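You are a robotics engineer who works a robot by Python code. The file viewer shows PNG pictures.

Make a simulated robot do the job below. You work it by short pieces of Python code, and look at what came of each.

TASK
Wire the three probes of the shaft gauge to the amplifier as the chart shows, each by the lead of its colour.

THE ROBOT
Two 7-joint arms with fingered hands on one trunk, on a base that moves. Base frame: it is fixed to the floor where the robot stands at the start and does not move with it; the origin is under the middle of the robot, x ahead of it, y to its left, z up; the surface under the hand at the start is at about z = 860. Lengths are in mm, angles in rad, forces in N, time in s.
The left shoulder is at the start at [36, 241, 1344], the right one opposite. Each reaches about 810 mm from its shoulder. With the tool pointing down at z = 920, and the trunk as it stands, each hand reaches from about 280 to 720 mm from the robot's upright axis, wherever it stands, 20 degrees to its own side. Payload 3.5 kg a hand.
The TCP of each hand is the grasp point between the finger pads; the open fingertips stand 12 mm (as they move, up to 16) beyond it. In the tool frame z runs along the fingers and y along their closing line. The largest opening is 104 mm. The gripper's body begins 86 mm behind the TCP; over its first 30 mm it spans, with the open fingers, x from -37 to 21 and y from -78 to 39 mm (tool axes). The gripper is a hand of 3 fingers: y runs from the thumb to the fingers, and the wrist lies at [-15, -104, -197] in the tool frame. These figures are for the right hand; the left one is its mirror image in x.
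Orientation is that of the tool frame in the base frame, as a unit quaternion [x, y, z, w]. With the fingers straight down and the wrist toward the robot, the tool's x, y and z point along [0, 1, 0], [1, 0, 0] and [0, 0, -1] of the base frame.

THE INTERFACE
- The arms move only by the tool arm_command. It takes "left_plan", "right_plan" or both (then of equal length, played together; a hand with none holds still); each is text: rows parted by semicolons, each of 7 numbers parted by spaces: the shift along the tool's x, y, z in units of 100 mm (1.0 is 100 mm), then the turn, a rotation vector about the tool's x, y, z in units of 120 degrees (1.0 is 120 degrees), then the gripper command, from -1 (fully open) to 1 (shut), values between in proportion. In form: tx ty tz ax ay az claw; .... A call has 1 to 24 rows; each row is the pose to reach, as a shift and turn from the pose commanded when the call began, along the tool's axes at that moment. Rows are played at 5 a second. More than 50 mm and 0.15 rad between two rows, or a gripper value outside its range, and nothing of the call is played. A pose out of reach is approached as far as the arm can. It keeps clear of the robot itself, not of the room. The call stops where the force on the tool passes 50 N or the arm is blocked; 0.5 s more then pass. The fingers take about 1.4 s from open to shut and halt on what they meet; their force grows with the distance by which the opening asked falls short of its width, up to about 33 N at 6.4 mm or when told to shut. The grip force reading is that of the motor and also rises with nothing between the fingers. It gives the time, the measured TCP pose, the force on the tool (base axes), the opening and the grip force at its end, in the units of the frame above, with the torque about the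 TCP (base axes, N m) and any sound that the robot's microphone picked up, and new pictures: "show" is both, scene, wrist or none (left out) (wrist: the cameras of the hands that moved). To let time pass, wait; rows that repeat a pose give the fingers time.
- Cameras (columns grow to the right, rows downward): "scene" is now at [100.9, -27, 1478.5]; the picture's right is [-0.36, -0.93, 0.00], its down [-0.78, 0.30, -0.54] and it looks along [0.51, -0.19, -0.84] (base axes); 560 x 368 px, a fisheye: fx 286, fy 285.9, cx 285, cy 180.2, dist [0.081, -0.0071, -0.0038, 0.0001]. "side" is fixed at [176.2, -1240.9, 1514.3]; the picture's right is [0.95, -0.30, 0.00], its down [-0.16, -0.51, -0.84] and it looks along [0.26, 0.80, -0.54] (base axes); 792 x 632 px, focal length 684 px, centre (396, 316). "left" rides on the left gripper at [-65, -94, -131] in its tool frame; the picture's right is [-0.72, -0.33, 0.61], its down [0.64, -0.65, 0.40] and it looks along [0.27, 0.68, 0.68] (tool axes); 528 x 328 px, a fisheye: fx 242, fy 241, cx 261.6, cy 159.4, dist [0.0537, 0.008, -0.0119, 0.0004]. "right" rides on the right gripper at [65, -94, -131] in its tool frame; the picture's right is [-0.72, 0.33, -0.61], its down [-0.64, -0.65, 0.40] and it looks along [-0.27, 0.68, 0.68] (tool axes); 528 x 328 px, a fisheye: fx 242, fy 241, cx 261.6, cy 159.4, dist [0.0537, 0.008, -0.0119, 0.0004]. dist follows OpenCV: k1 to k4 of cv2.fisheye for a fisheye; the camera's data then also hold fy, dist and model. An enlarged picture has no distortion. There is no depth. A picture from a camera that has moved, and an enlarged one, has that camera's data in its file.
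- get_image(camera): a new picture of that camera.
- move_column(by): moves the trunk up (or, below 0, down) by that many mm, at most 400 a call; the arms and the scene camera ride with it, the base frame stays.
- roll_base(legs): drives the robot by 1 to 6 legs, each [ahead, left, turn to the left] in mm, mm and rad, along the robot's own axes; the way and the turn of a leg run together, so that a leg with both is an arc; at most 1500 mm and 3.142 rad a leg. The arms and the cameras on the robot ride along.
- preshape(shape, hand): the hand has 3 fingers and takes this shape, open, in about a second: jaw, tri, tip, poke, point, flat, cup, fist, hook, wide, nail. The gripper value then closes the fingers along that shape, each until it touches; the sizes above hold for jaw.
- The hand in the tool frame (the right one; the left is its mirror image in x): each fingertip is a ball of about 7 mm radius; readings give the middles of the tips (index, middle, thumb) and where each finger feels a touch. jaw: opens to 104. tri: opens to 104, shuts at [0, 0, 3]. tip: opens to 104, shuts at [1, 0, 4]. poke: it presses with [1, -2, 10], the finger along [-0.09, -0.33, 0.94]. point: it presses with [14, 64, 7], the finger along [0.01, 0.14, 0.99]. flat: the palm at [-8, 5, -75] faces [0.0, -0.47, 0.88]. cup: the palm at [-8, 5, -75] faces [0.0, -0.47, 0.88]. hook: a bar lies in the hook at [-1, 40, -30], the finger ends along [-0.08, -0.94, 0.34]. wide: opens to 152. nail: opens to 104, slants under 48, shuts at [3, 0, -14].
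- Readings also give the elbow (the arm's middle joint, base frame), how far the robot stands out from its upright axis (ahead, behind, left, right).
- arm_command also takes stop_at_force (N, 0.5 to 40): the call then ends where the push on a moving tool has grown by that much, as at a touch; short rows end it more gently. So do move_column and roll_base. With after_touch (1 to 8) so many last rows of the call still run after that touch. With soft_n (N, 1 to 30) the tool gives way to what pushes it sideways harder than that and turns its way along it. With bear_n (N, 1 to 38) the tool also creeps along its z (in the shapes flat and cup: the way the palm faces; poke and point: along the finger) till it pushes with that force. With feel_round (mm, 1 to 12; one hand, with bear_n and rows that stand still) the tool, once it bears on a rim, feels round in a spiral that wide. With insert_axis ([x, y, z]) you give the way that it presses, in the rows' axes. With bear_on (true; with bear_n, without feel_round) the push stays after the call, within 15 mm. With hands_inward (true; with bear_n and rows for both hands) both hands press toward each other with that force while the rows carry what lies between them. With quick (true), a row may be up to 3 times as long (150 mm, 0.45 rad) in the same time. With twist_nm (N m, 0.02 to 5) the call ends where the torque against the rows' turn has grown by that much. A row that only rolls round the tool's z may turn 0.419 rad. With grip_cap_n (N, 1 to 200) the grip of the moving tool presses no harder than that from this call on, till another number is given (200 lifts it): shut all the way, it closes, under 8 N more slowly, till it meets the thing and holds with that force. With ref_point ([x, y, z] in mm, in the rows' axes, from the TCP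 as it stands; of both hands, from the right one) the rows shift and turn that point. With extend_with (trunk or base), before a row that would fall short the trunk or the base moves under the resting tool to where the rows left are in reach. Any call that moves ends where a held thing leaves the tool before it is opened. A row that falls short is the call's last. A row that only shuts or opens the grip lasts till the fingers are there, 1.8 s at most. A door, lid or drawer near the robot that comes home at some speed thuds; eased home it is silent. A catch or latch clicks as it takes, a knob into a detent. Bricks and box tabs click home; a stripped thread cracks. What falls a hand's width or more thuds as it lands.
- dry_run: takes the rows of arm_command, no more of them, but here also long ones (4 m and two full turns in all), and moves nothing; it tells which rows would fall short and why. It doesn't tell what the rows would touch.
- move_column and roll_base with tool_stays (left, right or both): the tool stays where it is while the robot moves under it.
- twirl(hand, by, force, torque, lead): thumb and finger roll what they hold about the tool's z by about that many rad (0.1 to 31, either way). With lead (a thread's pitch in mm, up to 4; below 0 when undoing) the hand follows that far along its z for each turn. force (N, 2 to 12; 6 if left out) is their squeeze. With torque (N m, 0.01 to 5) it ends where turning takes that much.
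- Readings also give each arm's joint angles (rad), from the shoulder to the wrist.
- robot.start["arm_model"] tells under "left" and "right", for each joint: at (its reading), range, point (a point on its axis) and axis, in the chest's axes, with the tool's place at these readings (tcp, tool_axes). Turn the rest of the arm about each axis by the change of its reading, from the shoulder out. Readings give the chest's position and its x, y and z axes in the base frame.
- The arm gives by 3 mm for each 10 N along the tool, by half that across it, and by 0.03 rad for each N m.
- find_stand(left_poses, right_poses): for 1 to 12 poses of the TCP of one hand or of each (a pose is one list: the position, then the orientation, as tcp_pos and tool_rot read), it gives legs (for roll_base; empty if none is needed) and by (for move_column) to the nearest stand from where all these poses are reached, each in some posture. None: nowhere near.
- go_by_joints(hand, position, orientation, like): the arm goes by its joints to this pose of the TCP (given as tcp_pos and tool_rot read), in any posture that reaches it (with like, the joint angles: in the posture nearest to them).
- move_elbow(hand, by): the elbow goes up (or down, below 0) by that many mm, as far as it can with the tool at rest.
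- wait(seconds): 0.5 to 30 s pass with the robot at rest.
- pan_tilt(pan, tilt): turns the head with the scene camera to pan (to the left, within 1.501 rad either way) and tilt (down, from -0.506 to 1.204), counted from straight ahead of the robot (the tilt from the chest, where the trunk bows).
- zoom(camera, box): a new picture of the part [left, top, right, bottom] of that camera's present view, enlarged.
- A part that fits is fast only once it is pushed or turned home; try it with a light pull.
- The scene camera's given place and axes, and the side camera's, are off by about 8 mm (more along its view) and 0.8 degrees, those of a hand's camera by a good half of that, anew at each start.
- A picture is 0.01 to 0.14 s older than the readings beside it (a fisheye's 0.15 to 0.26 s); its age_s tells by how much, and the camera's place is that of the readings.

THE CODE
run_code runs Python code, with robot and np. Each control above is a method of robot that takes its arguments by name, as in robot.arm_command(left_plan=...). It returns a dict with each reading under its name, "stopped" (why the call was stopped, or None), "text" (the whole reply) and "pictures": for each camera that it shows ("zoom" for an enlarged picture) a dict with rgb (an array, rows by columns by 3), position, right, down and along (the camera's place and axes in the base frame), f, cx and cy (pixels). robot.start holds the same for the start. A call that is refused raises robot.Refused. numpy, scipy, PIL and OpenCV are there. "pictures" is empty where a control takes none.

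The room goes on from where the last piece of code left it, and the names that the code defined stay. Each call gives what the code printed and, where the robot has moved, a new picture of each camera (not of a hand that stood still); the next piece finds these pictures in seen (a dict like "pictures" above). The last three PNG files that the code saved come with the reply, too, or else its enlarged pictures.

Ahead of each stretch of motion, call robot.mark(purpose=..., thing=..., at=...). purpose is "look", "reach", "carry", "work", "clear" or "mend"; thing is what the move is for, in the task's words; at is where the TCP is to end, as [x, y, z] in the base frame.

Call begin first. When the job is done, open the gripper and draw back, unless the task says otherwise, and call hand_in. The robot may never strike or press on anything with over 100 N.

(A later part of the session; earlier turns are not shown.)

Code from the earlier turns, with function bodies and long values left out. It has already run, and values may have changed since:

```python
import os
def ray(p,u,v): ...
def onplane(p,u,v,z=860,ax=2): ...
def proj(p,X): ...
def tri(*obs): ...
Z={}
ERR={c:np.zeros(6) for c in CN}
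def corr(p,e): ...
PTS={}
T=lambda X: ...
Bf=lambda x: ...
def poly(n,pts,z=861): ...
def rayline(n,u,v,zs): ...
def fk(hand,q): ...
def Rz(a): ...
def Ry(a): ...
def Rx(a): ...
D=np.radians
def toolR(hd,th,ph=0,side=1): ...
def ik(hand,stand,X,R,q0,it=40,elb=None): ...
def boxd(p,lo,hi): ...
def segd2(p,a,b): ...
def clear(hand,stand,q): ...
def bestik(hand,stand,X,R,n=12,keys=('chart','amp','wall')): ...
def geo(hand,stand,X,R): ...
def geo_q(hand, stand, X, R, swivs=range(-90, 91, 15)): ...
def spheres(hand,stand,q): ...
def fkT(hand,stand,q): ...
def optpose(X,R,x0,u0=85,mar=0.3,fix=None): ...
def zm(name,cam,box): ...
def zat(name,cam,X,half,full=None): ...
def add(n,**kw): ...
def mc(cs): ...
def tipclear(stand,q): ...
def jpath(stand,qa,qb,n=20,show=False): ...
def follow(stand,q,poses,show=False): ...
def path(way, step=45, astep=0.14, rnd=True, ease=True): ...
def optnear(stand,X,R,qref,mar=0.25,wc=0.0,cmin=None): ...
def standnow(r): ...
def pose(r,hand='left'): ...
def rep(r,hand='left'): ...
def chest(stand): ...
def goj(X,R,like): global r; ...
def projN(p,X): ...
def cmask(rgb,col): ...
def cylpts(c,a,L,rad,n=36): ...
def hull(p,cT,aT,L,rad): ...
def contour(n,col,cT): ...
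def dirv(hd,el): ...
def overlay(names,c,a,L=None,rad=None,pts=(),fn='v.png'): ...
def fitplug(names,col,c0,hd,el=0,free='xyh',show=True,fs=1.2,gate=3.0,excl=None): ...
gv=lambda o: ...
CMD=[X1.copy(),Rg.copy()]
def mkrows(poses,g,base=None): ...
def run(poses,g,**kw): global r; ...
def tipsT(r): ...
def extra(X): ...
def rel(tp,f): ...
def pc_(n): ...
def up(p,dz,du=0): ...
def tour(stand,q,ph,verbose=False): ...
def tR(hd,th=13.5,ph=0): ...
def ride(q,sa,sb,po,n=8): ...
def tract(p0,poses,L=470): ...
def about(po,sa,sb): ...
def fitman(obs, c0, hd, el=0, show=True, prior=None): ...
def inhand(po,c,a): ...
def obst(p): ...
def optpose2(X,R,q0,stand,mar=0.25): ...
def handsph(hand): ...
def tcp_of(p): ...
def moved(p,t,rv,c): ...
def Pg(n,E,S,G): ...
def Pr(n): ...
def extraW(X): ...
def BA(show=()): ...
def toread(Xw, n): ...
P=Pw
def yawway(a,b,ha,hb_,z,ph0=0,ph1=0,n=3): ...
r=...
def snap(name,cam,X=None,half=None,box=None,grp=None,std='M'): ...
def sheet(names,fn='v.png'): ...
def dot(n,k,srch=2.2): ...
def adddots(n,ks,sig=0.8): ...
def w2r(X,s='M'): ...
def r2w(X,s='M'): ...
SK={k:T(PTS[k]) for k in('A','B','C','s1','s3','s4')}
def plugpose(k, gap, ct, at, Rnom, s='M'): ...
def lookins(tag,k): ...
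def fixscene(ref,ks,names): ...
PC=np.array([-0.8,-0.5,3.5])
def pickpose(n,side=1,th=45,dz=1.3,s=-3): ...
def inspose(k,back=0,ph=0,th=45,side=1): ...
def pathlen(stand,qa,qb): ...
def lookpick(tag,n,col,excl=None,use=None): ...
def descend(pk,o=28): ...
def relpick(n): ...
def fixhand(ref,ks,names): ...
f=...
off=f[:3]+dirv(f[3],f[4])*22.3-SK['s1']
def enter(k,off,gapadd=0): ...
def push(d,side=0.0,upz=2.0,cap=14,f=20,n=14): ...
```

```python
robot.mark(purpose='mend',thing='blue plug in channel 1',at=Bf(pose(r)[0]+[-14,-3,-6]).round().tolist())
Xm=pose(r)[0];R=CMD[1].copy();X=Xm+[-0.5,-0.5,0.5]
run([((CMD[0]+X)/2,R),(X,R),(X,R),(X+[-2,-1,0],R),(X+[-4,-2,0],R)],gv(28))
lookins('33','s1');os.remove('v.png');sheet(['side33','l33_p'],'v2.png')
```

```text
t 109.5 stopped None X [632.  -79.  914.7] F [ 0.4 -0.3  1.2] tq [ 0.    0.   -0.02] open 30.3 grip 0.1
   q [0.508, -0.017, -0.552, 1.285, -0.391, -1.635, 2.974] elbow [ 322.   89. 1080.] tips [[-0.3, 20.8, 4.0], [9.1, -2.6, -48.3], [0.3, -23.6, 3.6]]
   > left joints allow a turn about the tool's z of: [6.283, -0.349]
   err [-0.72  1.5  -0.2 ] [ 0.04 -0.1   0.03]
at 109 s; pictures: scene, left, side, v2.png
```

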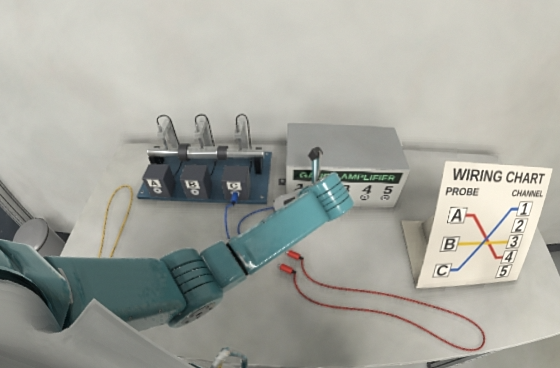

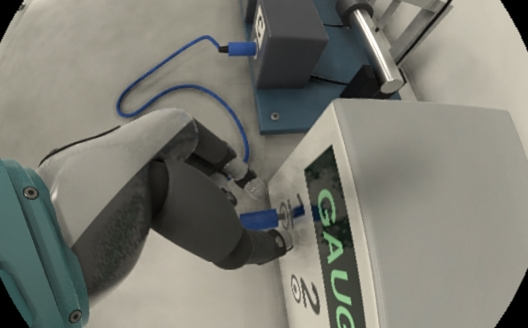

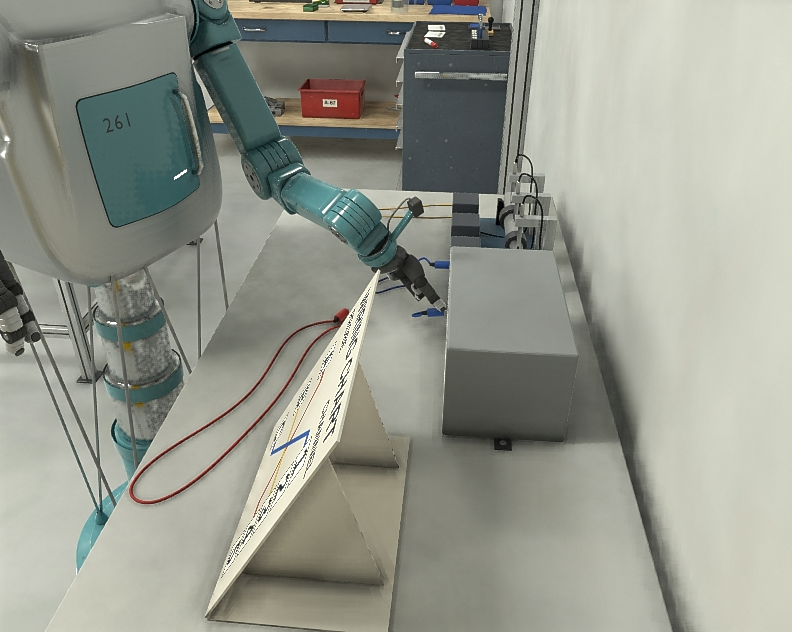

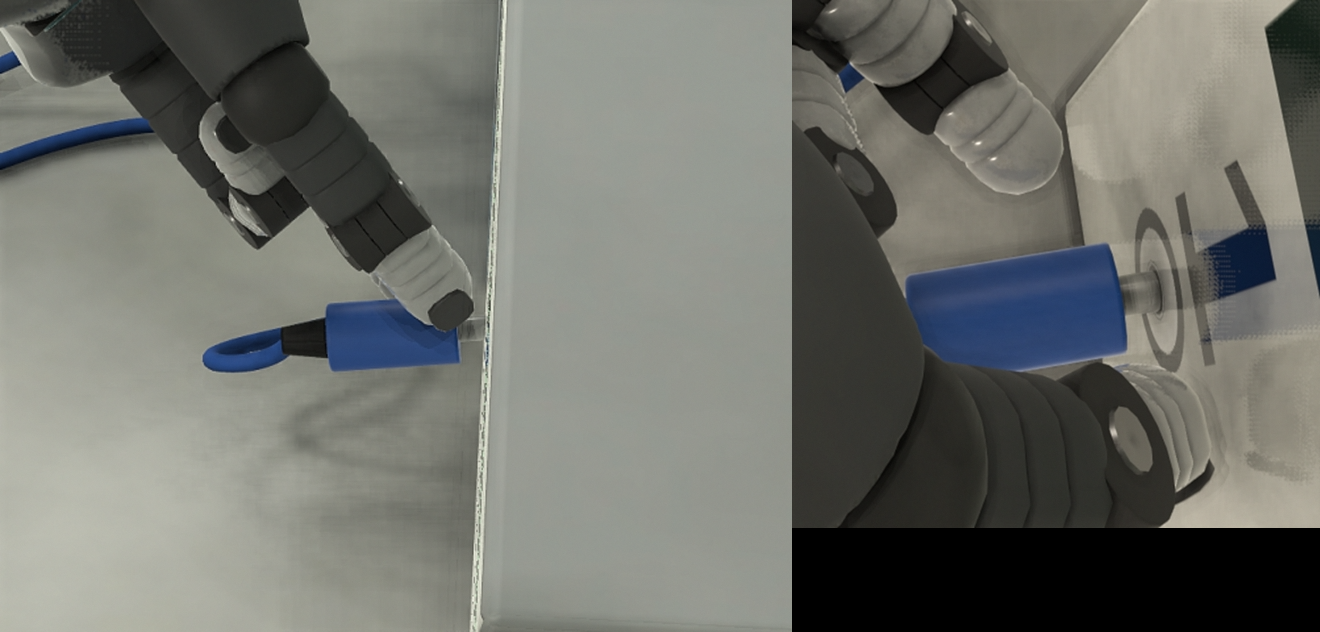

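```python
snap('l33_s','left',box=[235,185,335,315]);fixhand('l33_s',['s2'],['l33_p'])
f=fitplug(['l33_p','side33'],'blue',SK['s1']+[-20,0,-2],0,D(6),free='xyzhe',show=False,excl={'l33_p':lambda u,v:(u>140)&((v<330)|(u>325)),'side33':lambda u,v:(u<385)|(v>340)})
a=dirv(f[3],f[4]);print('tip - socket',f[:3]+a*22.3-SK['s1'])
# hand pose as registered by this picture
def handreg(n):
    a_,b_=P(n),corr(RAW[n],ERR['left']) if n in RAW else None
raw=robot.zoom(camera='left',box=[235,185,335,315])['pictures']['zoom'];hoff=T(P('l33_s')['position']-corr(raw,ERR['left'])['position']);print('true - reading',hoff)
X,R=pose(r);print('pinch centre true',X+R@PC+hoff)
overlay(['l33_s','side33'],f[:3],a,pts=[t+hoff for t in tipsT(r)[[0,2]]])
```

```text
hand fix [-3.7 -0.6 -1. ] [[-0.0, 0.0]]
fit [628.92, -85.25, 902.15] hd,el [2.2 6.7] L,r [28.0, 7.5] med 0.55 286
tip - socket [ 1.65  0.3  -0.43]
true - reading [-3.59 -3.12 -0.97]
pinch centre true [631.47 -83.06 912.08]
at 109 s; pictures: v.png
```

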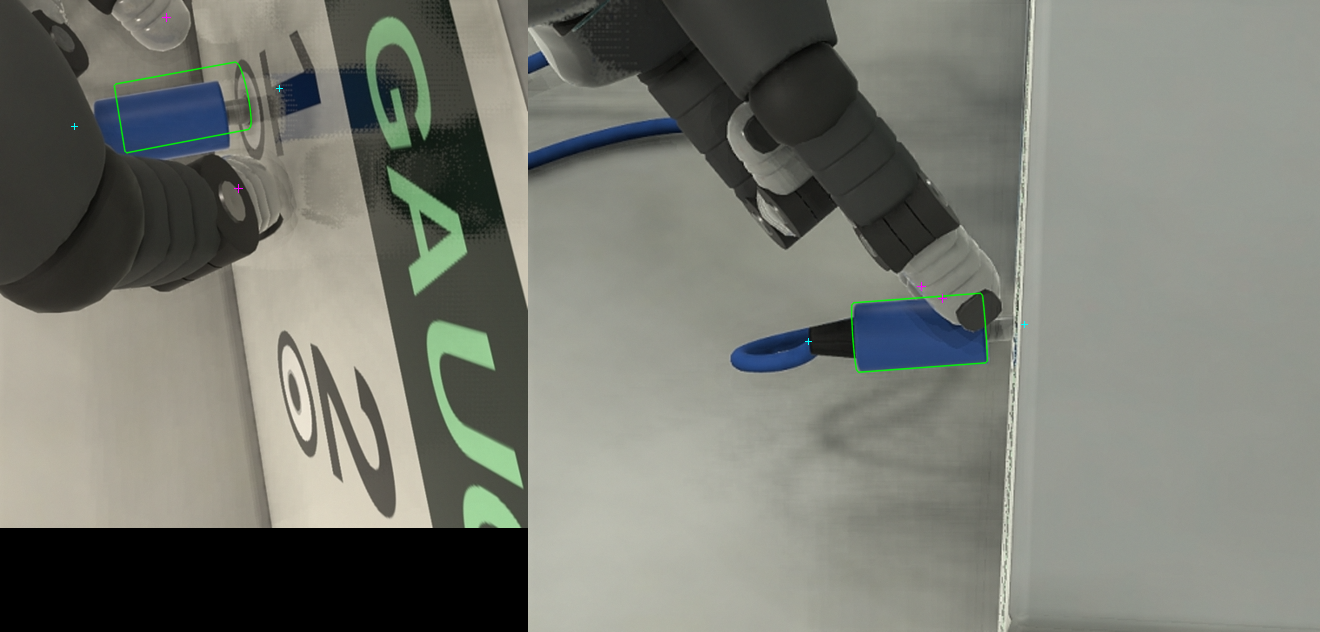

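```python
def fixhandm(ref,pts,names):
    p=P(ref);ts=[]
    for k,uv in pts.items():
        o,d=ray(p,*uv);e=PTS[k]-o;ts.append(e-d*(e@d))
    t=np.mean(ts,0)
    for n in set(names)|{ref}: Z[n]=moved(Z[n],t,np.zeros(3),Z[n]['position'])
    print('hand fix',T(t).round(1),[np.round(np.array(uv)-proj(P(ref),PTS[k]),1).tolist() for k,uv in pts.items()])
def trueoff(n):
    raw=robot.zoom(camera='left',box=[235,185,335,315])['pictures']['zoom'];return T(P(n)['position']-corr(raw,ERR['left'])['position'])
snap('l33_s','left',box=[235,185,335,315]);snap('l33_p','left',pose(r)[0]+[0,0,-3],45)
fixhandm('l33_s',{'s2':(293.5,393),'s1':(251,109)},['l33_p'])
f=fitplug(['l33_p','side33'],'blue',SK['s1']+[-20.3,-0.5,-2.5],D(2),D(6),free='xyzhe',show=False,excl={'l33_p':lambda u,v:(u>140)&((v<330)|(u>325)),'side33':lambda u,v:(u<385)|(v>340)})
a=dirv(f[3],f[4]);print('tip - socket',f[:3]+a*22.3-SK['s1'])
hoff=trueoff('l33_s');X,R=pose(r);print('true - reading',hoff,'pinch centre true',X+R@PC+hoff)
overlay(['l33_s','side33'],f[:3],a,pts=[t+hoff for t in tipsT(r)[[0,2]]])
```

```text
hand fix [2.1 3.  0.3] [[-1.9, 2.3], [1.9, -1.3]]
fit [629.67, -85.08, 902.17] hd,el [1.  7.3] L,r [28.0, 7.5] med 0.36 528
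tip - socket [ 2.39  0.01 -0.19]
true - reading [2.15 0.45 0.28] pinch centre true [637.21 -79.5  913.33]
at 109 s; pictures: v.png
```

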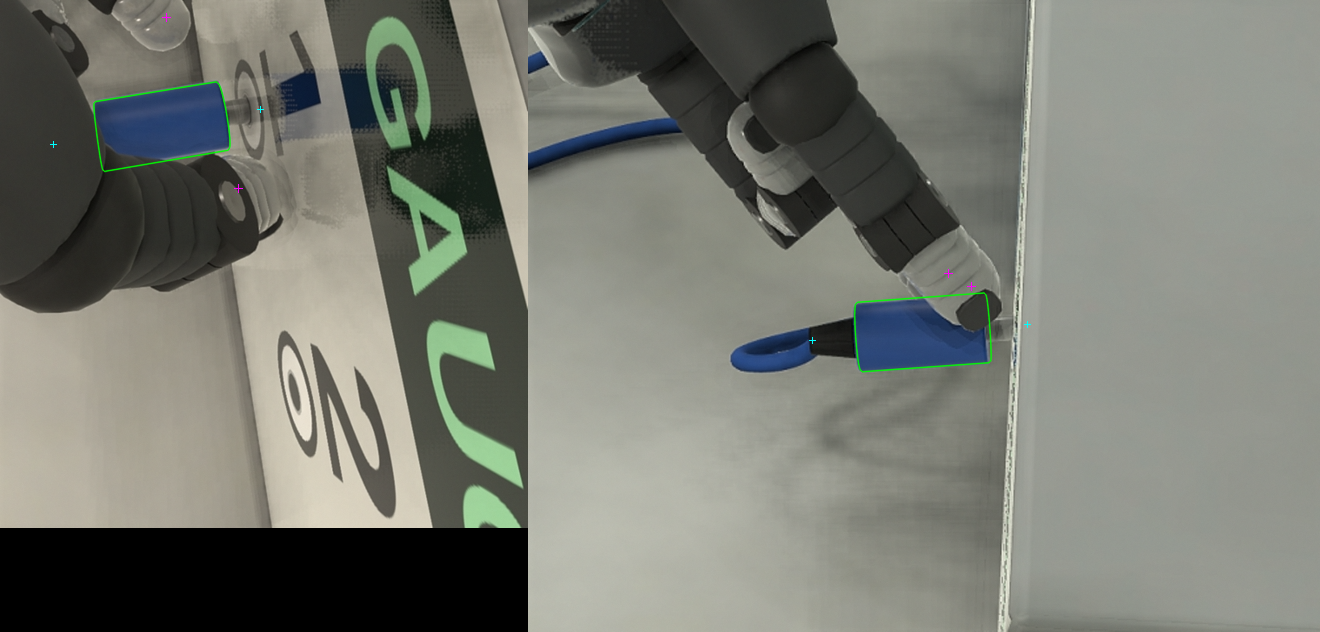

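```python
Xm=pose(r)[0];R=CMD[1].copy();X=Xm+[-26.6,-5.6,-12.0]
run([(Xm+[-7,-3,-1.5],R),(Xm+[-17,-5,-6],R),(Xm+[-24,-5.6,-10.5],R),(X,R),(X,R)],gv(22))
lookins('34','s1');os.remove('v2.png')
overlay(['l34_p','side34'],f[:3],a,pts=[t+hoff for t in tipsT(r)[[0,2]]])
```

```text
t 110.8 stopped None X [604.4 -82.4 904.3] F [ 0.4 -0.   0.1] tq [0.05 0.02 0.01] open 21.6 grip 0.2
   q [0.44, -0.03, -0.578, 1.339, -0.428, -1.653, 3.005] elbow [ 302.   93. 1071.] tips [[-0.1, 17.7, 3.5], [9.8, -3.5, -46.8], [0.2, -18.6, 3.2]]
   > left joints allow a turn about the tool's z of: [4.363, -0.175]
   err [-1.01  2.13  1.6 ] [ 0.04 -0.1   0.03]
at 111 s; pictures: scene, left, side, v.png
```

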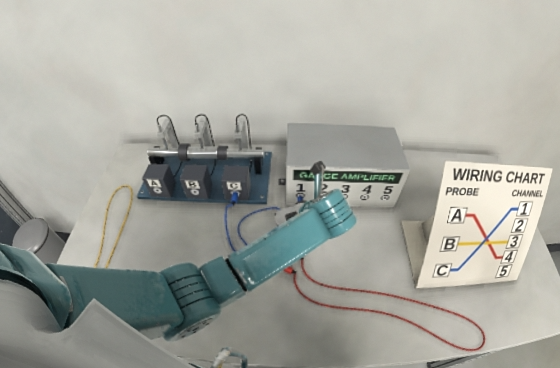

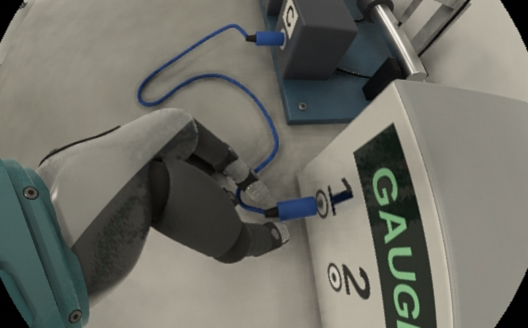

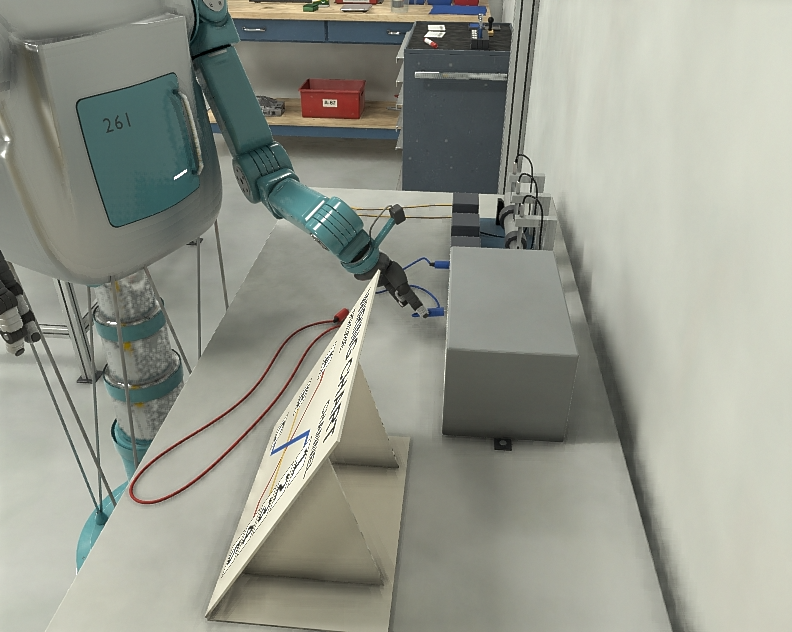

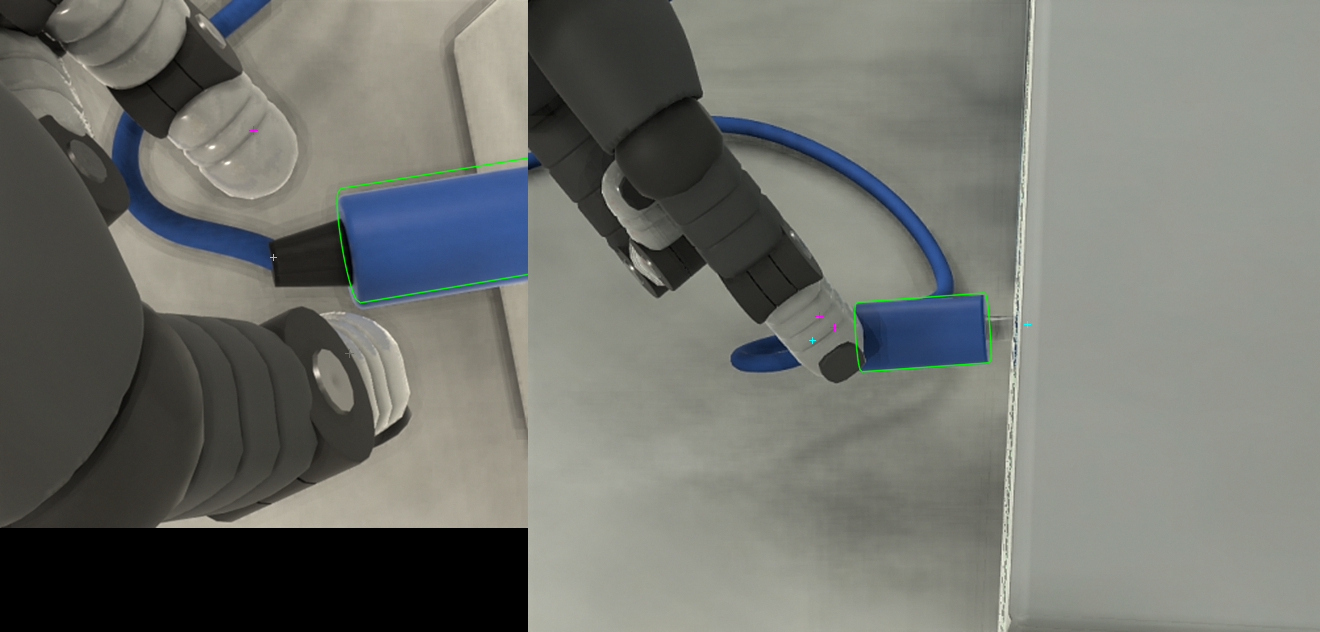

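```python
X=CMD[0]+[0,0,-0.5];R=CMD[1].copy()
run([(X,R),(X,R),(X,R)],1,grip_cap_n=7)
lookins('35','s1');os.remove('v.png');sheet(['side35','l35_p'],'v2.png')
```

```text
t 112.5 stopped None X [604.  -82.5 903.8] F [-1.7 -0.1  0.5] tq [ 0.02 -0.   -0.01] open 0.0 grip 7.2
   q [0.438, -0.03, -0.578, 1.337, -0.428, -1.651, 3.007] elbow [ 302.   93. 1071.] tips [[-0.8, 6.1, 4.5], [8.7, -3.3, -49.7], [0.4, -12.3, 3.8]]
   > left_mean force: [-0.77, 0.79, 0.08]
   > left_touch: [[-1.5, 0.3, 4.3], -, [-0.6, -6.0, 4.7]]
   > left joints allow a turn about the tool's z of: [4.363, -0.175]
   err [-1.42  2.07  1.6 ] [ 0.04 -0.1   0.03]
at 113 s; pictures: scene, left, side, v2.png
```

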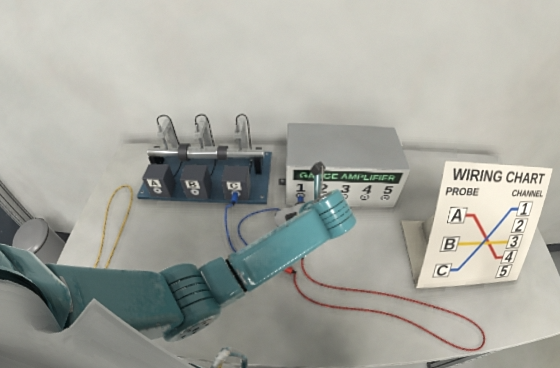

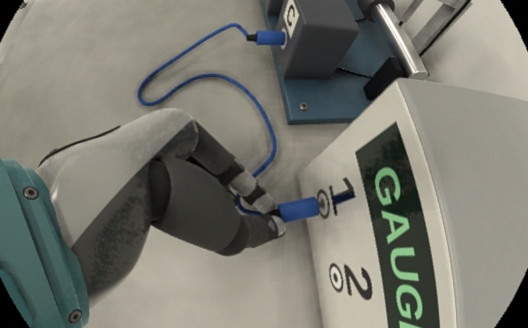

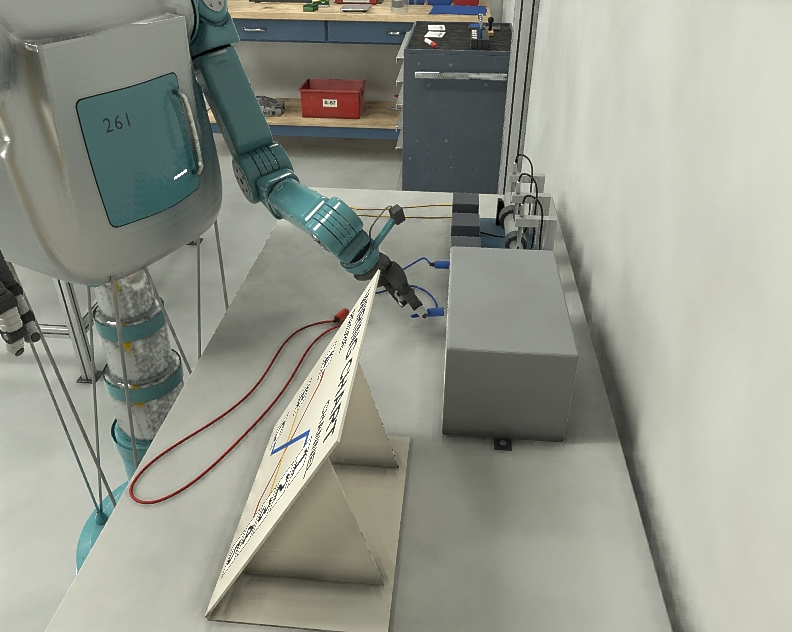

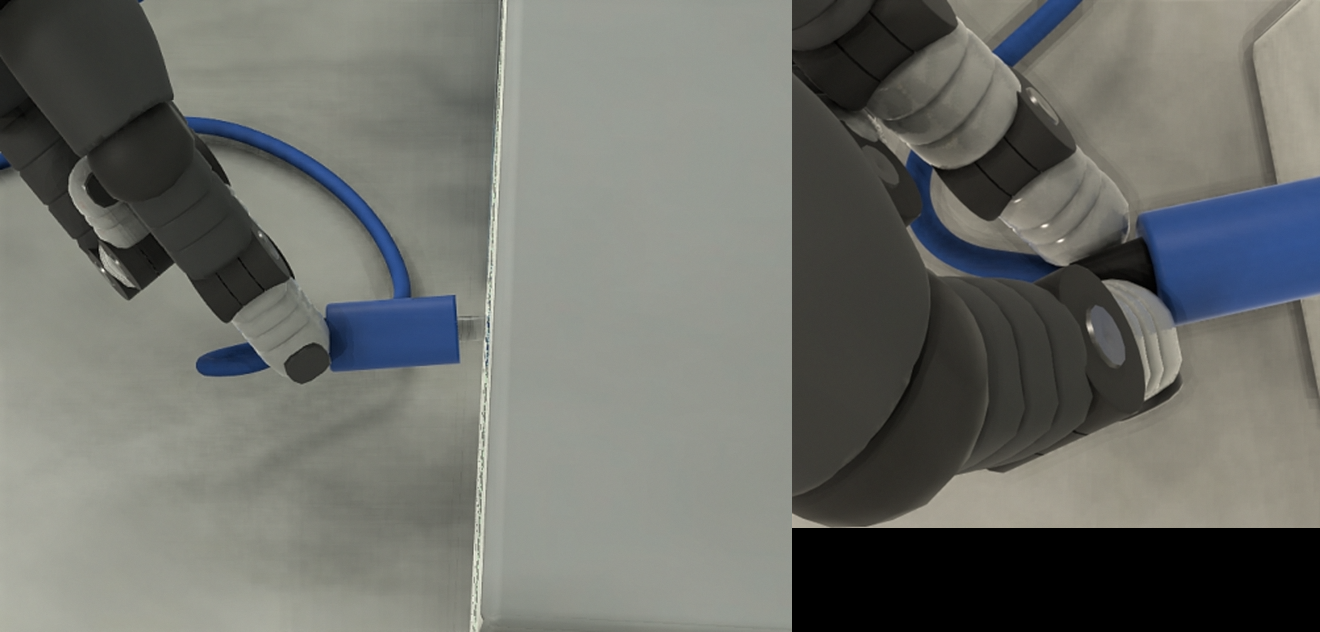

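```python
robot.mark(purpose='work',thing='blue plug into channel 1',at=Bf(pose(r)[0]+[8,0.5,5]).round().tolist())
X=CMD[0].copy();R=CMD[1].copy()
pp=[(X+d,R) for d in([0.7,0.2,2],[1.5,0.5,4],[2.5,0.7,5.3],[4,0.7,5.5],[5.5,0.7,5.6],[7,0.7,5.7],[8.5,0.7,5.8],[10,0.7,5.9],[10,0.7,5.9])]
run(pp,1,stop_at_force=17,grip_cap_n=9)
lookins('36','s1');os.remove('v.png');sheet(['side36','l36_p'],'v2.png')
```

```text
t 114.5 stopped None X [609.  -82.8 908.5] F [-11.   -0.2  -1. ] tq [0.   0.04 0.03] open 0.0 grip 8.7
   q [0.456, -0.033, -0.565, 1.332, -0.419, -1.66, 2.988] elbow [ 308.   93. 1072.] tips [[-0.6, 5.5, 3.7], [8.2, -1.7, -59.1], [3.4, -10.6, 3.4]]
   > left_touch: [[-0.8, 2.3, 5.8], -, [1.7, -6.6, 3.9]]
   > left joints allow a turn about the tool's z of: [4.363, -0.175]
   err [-6.42  1.08  0.4 ] [ 0.01  0.42 -0.05]
at 115 s; pictures: scene, left, side, v2.png
```

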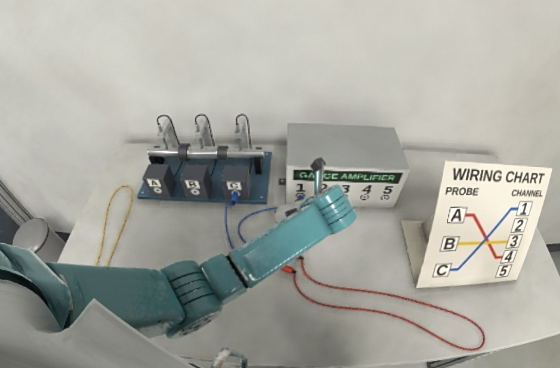

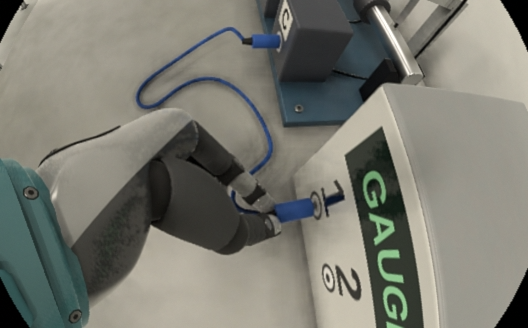

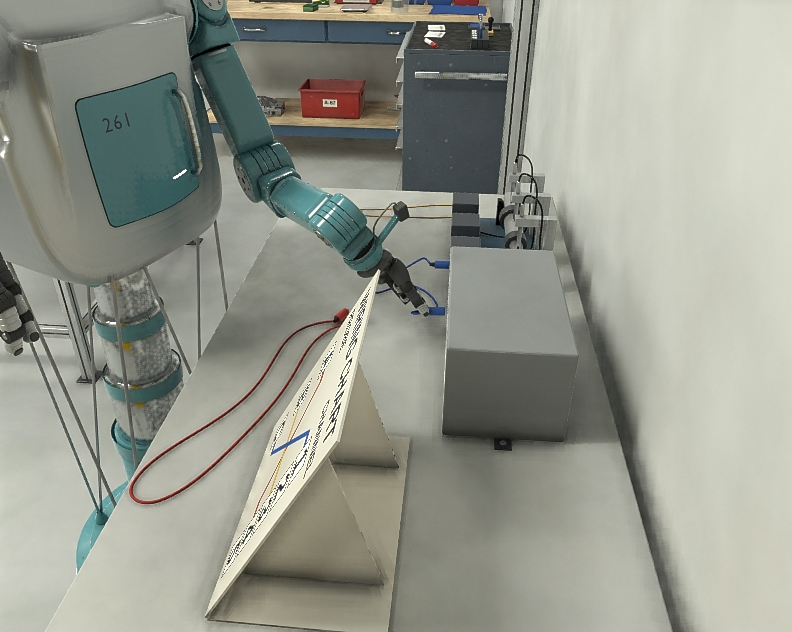

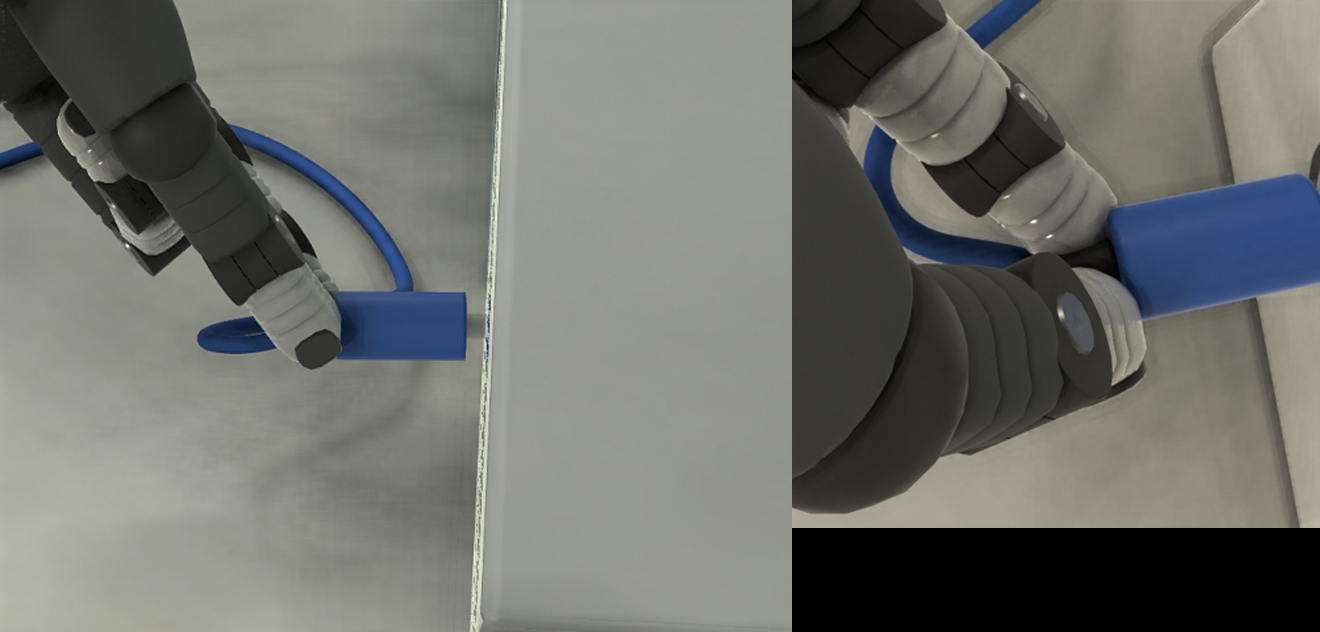

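```python
print(CMD, pose(r))
```

```text
[array([615.38, -83.86, 908.1 ]), array([[-0.7 , -0.13,  0.7 ],
       [-0.42,  0.87, -0.25],
       [-0.58, -0.47, -0.67]])] (array([608.96, -82.78, 908.5 ]), array([[-0.71, -0.14,  0.69],
       [-0.41,  0.87, -0.25],
       [-0.57, -0.47, -0.67]]))
at 115 s; pictures: none, as the robot has not moved
```

```python
lookins('z0','s1')
print(r['text'])
```

```text
time_s: 114.5
left_tcp_pos: [529.3, -312.3, 908.5]
left_tool_rot: [0.029, 0.915, -0.265, 0.304]
left_contact_force: [-10.2, 4.1, -1.0]
left_wrist_torque: [0.02, 0.04, 0.03]
left_opening: 0.0
left_grasp_force: 8.7
left_shape: tip
left_fingertips: [[-0.6, 5.5, 3.7], [8.2, -1.7, -59.1], [3.4, -10.6, 3.4]]
left_touch: [[-0.8, 2.3, 5.8], -, [1.7, -6.6, 3.9]]
left_joint angles: [0.456, -0.033, -0.565, 1.332, -0.419, -1.66, 2.988]
left_elbow: [320.0, -33.8, 1071.8]
right_tcp_pos: [-20.9, -625.8, 1178.3]
right_tool_rot: [0.923, 0.385, 0.001, 0.001]
right_contact_force: [0.8, 0.5, -0.1]
right_wrist_torque: [-0.02, -0.03, 0.0]
right_opening: 103.8
right_grasp_force: 0.0
right_shape: jaw
right_fingertips: [[5.4, 58.1, 2.9], [-11.2, 58.3, 4.8], [0.2, -59.3, 1.7]]
right_joint angles: [0.019, 2.573, -0.66, 2.234, 0.705, 0.075, 1.597]
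right_elbow: [-206.4, -404.9, 1583.5]
left joints allow a turn about the tool's z of: [4.363, -0.175]
trunk travel left (down, up): [-434.0, 320.0]
robot x, y, heading: [41.3, -61.7, -0.779]
stands out: [542.0, 240.0, 301.0, 509.0]
chest position: [52.3, -72.8, 1340.8]
chest axes: [[0.7107, -0.7021, -0.0441], [0.7028, 0.7114, 0.0003], [0.0312, -0.0312, 0.999]]
head pan, tilt: [0.421, 0.848]
at 115 s; pictures: v.png, v2.png
```

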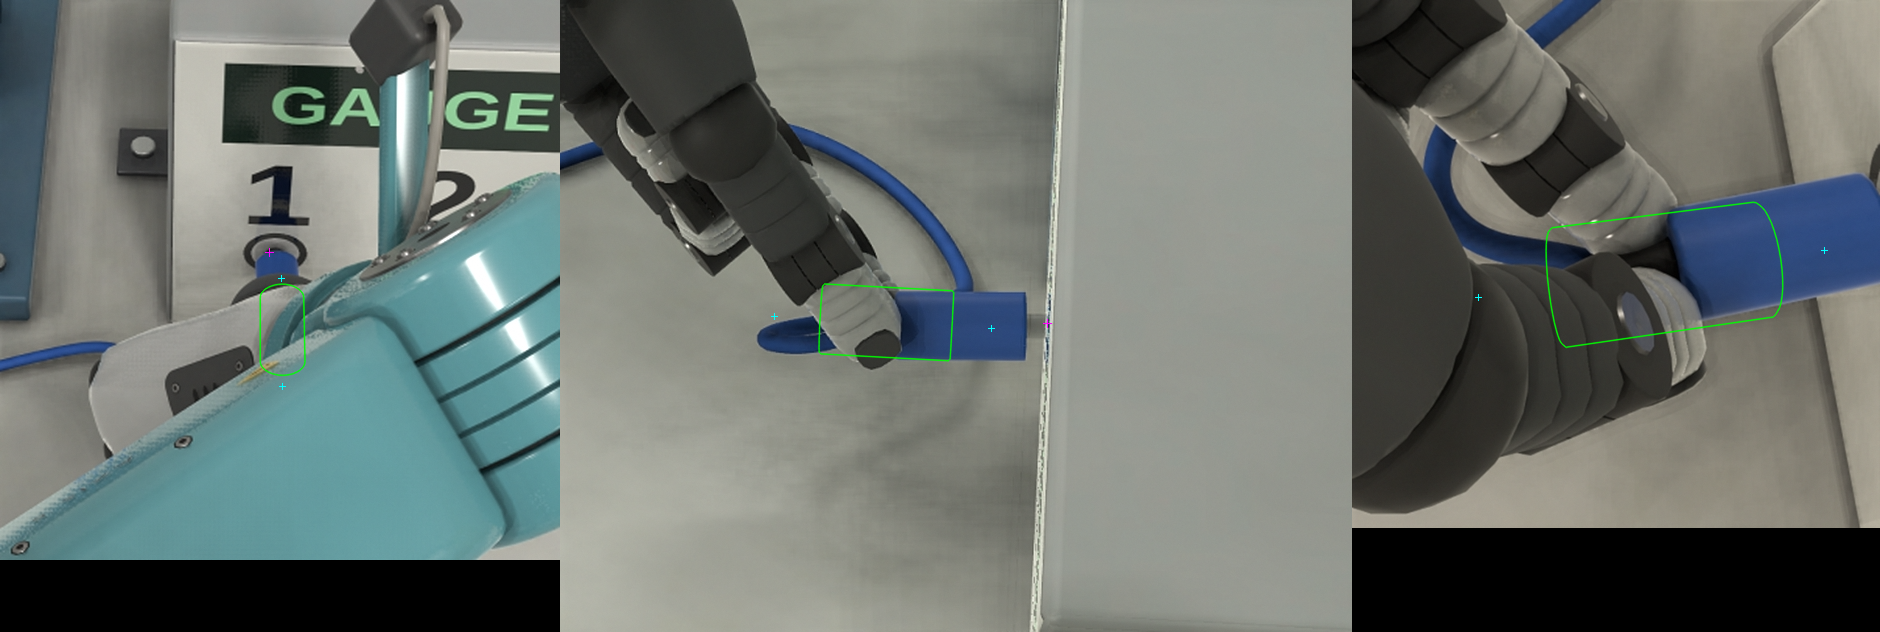

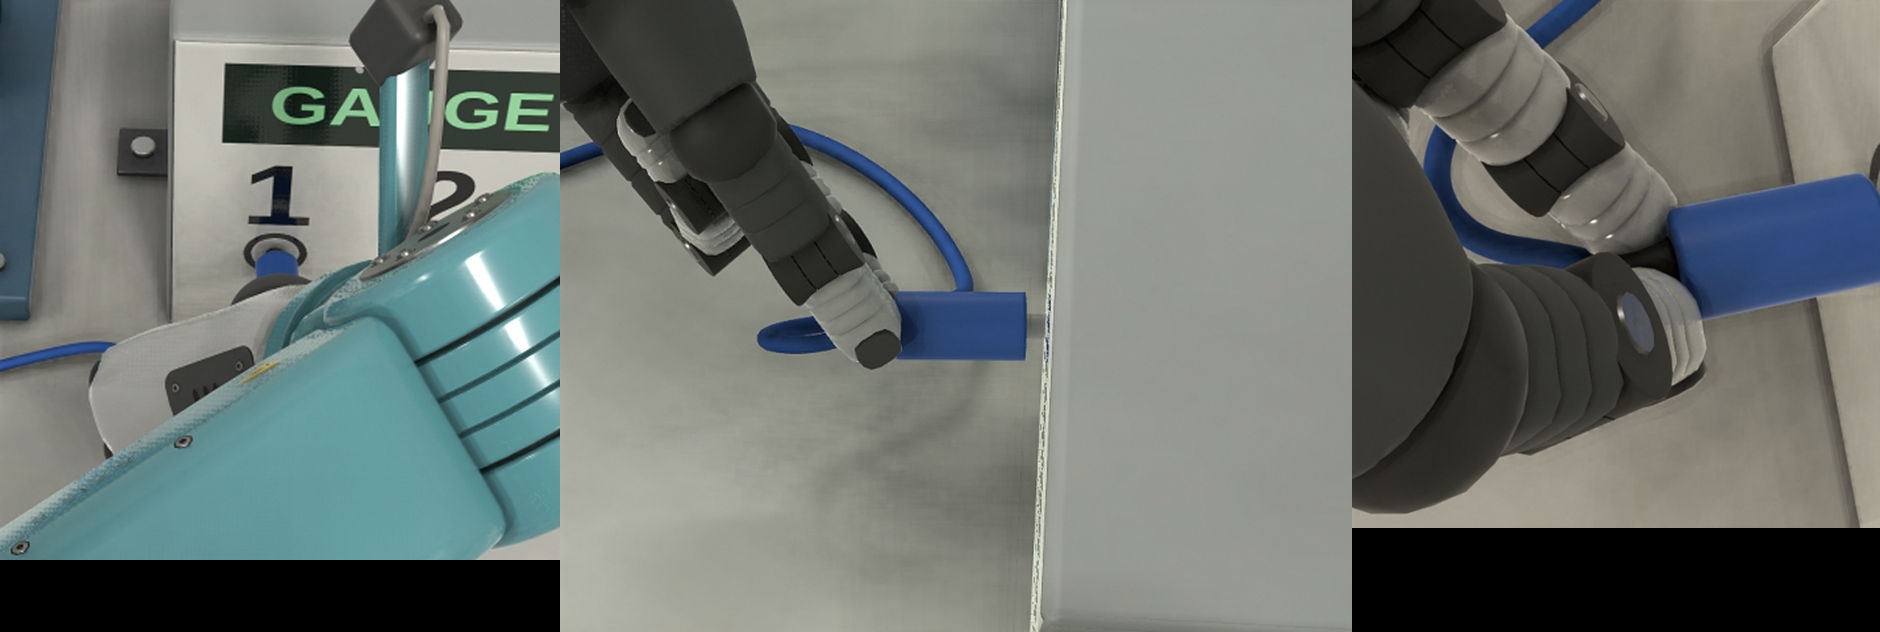

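```python
robot.mark(purpose="work",thing="blue lead's plug into channel 1",at=Bf(pose(r)[0]+[5,0,0]).round().tolist())
push(8.5,0,0.3,cap=10,f=9,n=9)
lookins('z1','s1')
```

```text
t 116.8 stopped stopped in row 9 (left hand): the force on the tool changed by as much as was asked; the commanded pose now lies on the row's line, as far along as the tool got X [613.1 -80.5 908. ] F [-3.8  2.6  2. ] tq [0.05 0.03 0.01] open 0.0 grip 8.5
   q [0.464, -0.037, -0.557, 1.318, -0.421, -1.658, 2.985] elbow [ 312.   89. 1076.] tips [[-0.9, 4.6, 3.6], [8.7, -3.0, -56.1], [3.4, -10.6, 3.4]]
   > left_touch: [[-0.7, 1.2, 6.4], -, [2.4, -4.6, 4.7]]
   > left joints allow a turn about the tool's z of: [4.363, -0.175]
   > heard: snap
   > stopped in row 9 (left hand): the force on the tool changed by as much as was asked; the commanded pose now lies on the row's line, as far along as the tool got
   err [-10.78   3.36  -0.4 ] [0.2  0.7  0.24]
at 117 s; pictures: scene, left, side, v.png, v2.png
```

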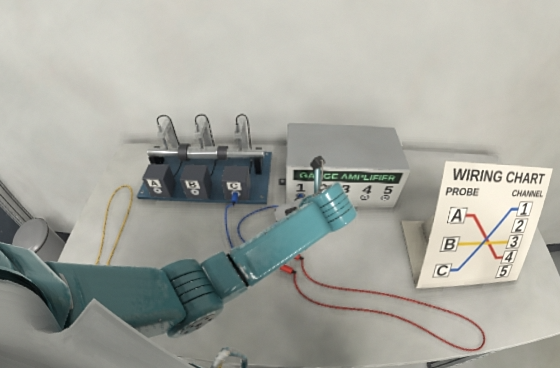

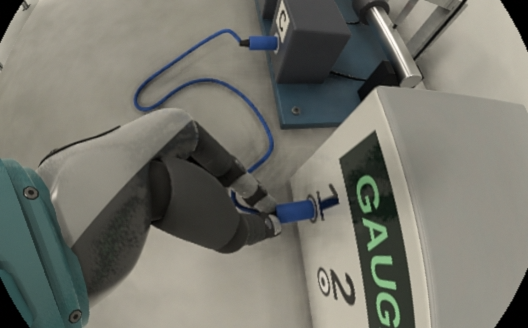

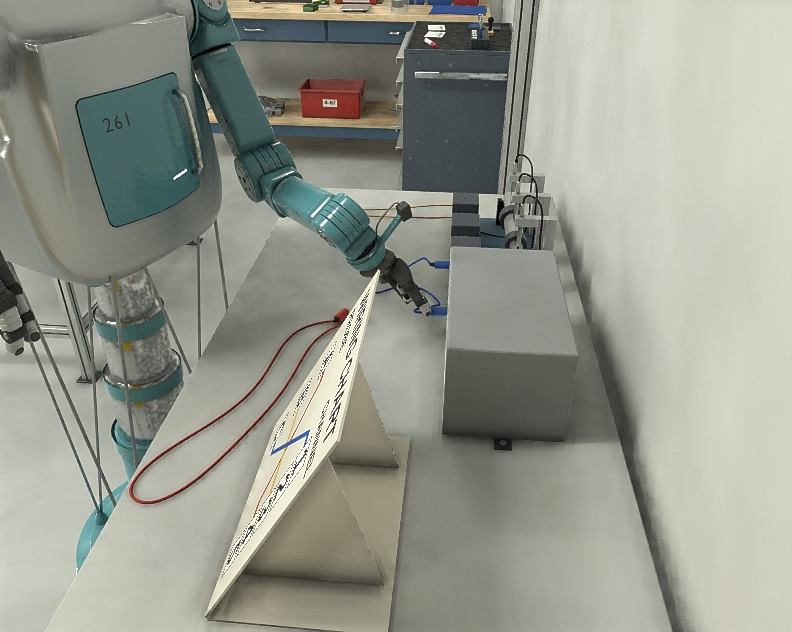

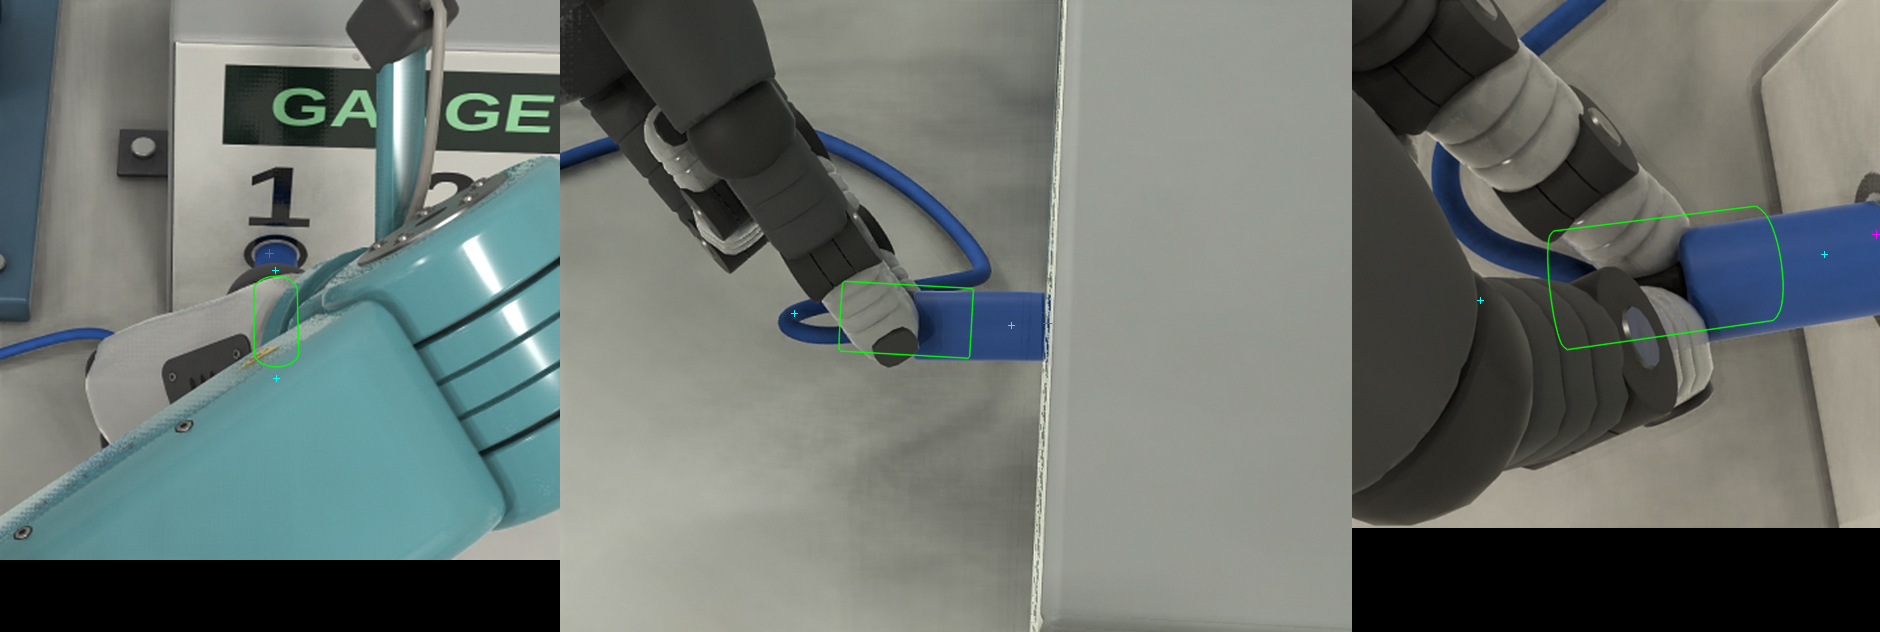

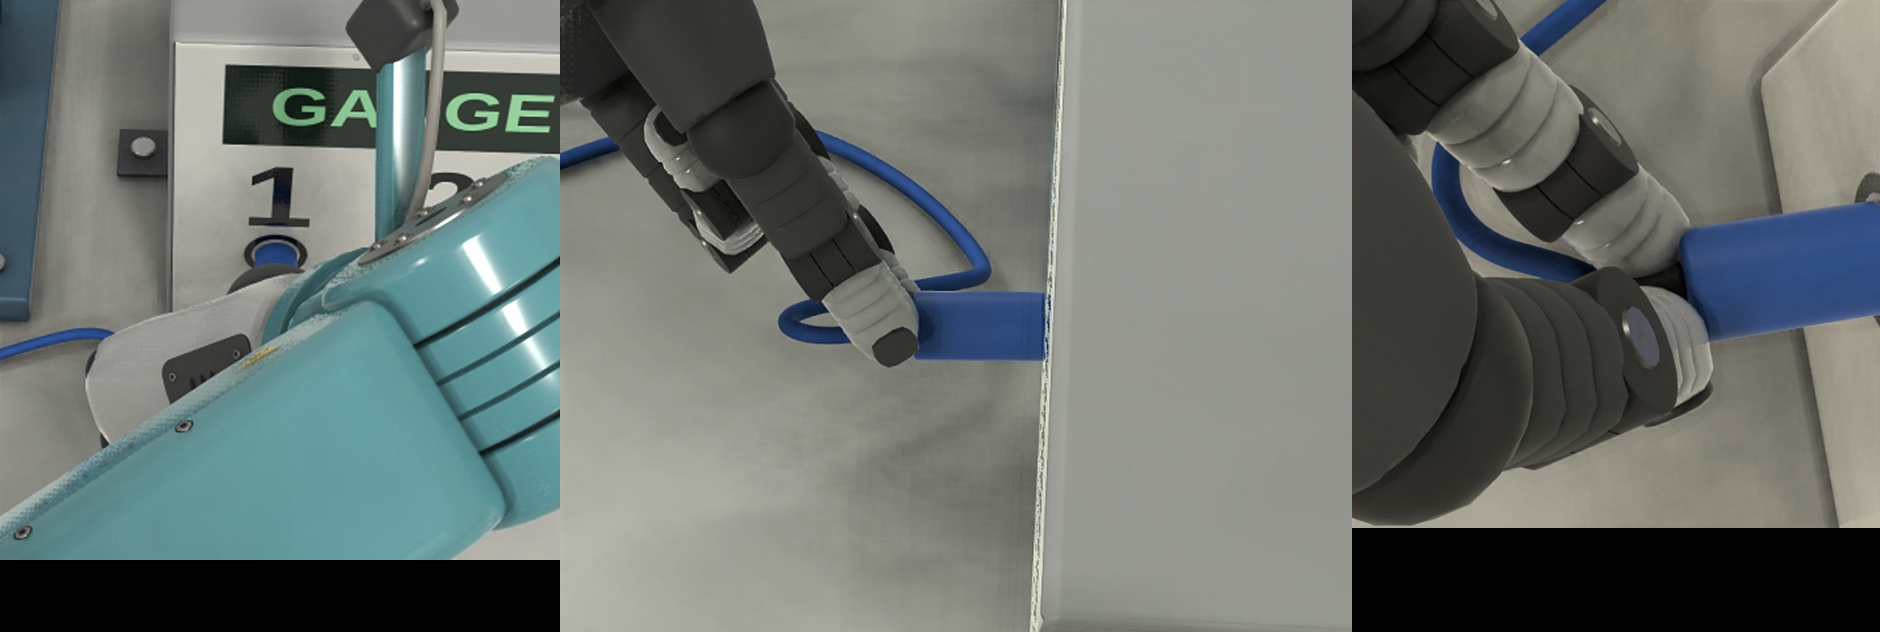

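```python
CMD[0]=np.array([613.1,-83.86,908.3])
robot.mark(purpose="work",thing="light pull on the blue plug in channel 1",at=Bf(CMD[0]+[-3,2,0]).round().tolist())
X,R=CMD[0].copy(),CMD[1].copy()
run([(X+np.array([-6.5,2.0,0])*t,R) for t in (.35,.7,1,1,1)],1,grip_cap_n=10)
lookins('z2','s1')
```

```text
t 118.0 stopped None X [609.4 -80.7 909.3] F [-0.9  2.2  2.8] tq [ 0.03  0.01 -0.04] open 0.0 grip 4.9
   q [0.443, -0.031, -0.564, 1.353, -0.435, -1.665, 2.988] elbow [ 308.   97. 1074.] tips [[-4.1, -2.6, 1.4], [8.7, -3.2, -54.4], [1.6, -7.9, 2.9]]
   > left_mean force: [0.13, 1.53, 2.03]
   > left joints allow a turn about the tool's z of: [4.363, -0.175]
   err [2.77 1.21 1.  ] [-0.16 -0.88 -0.07]
at 118 s; pictures: scene, left, side, v.png, v2.png
```

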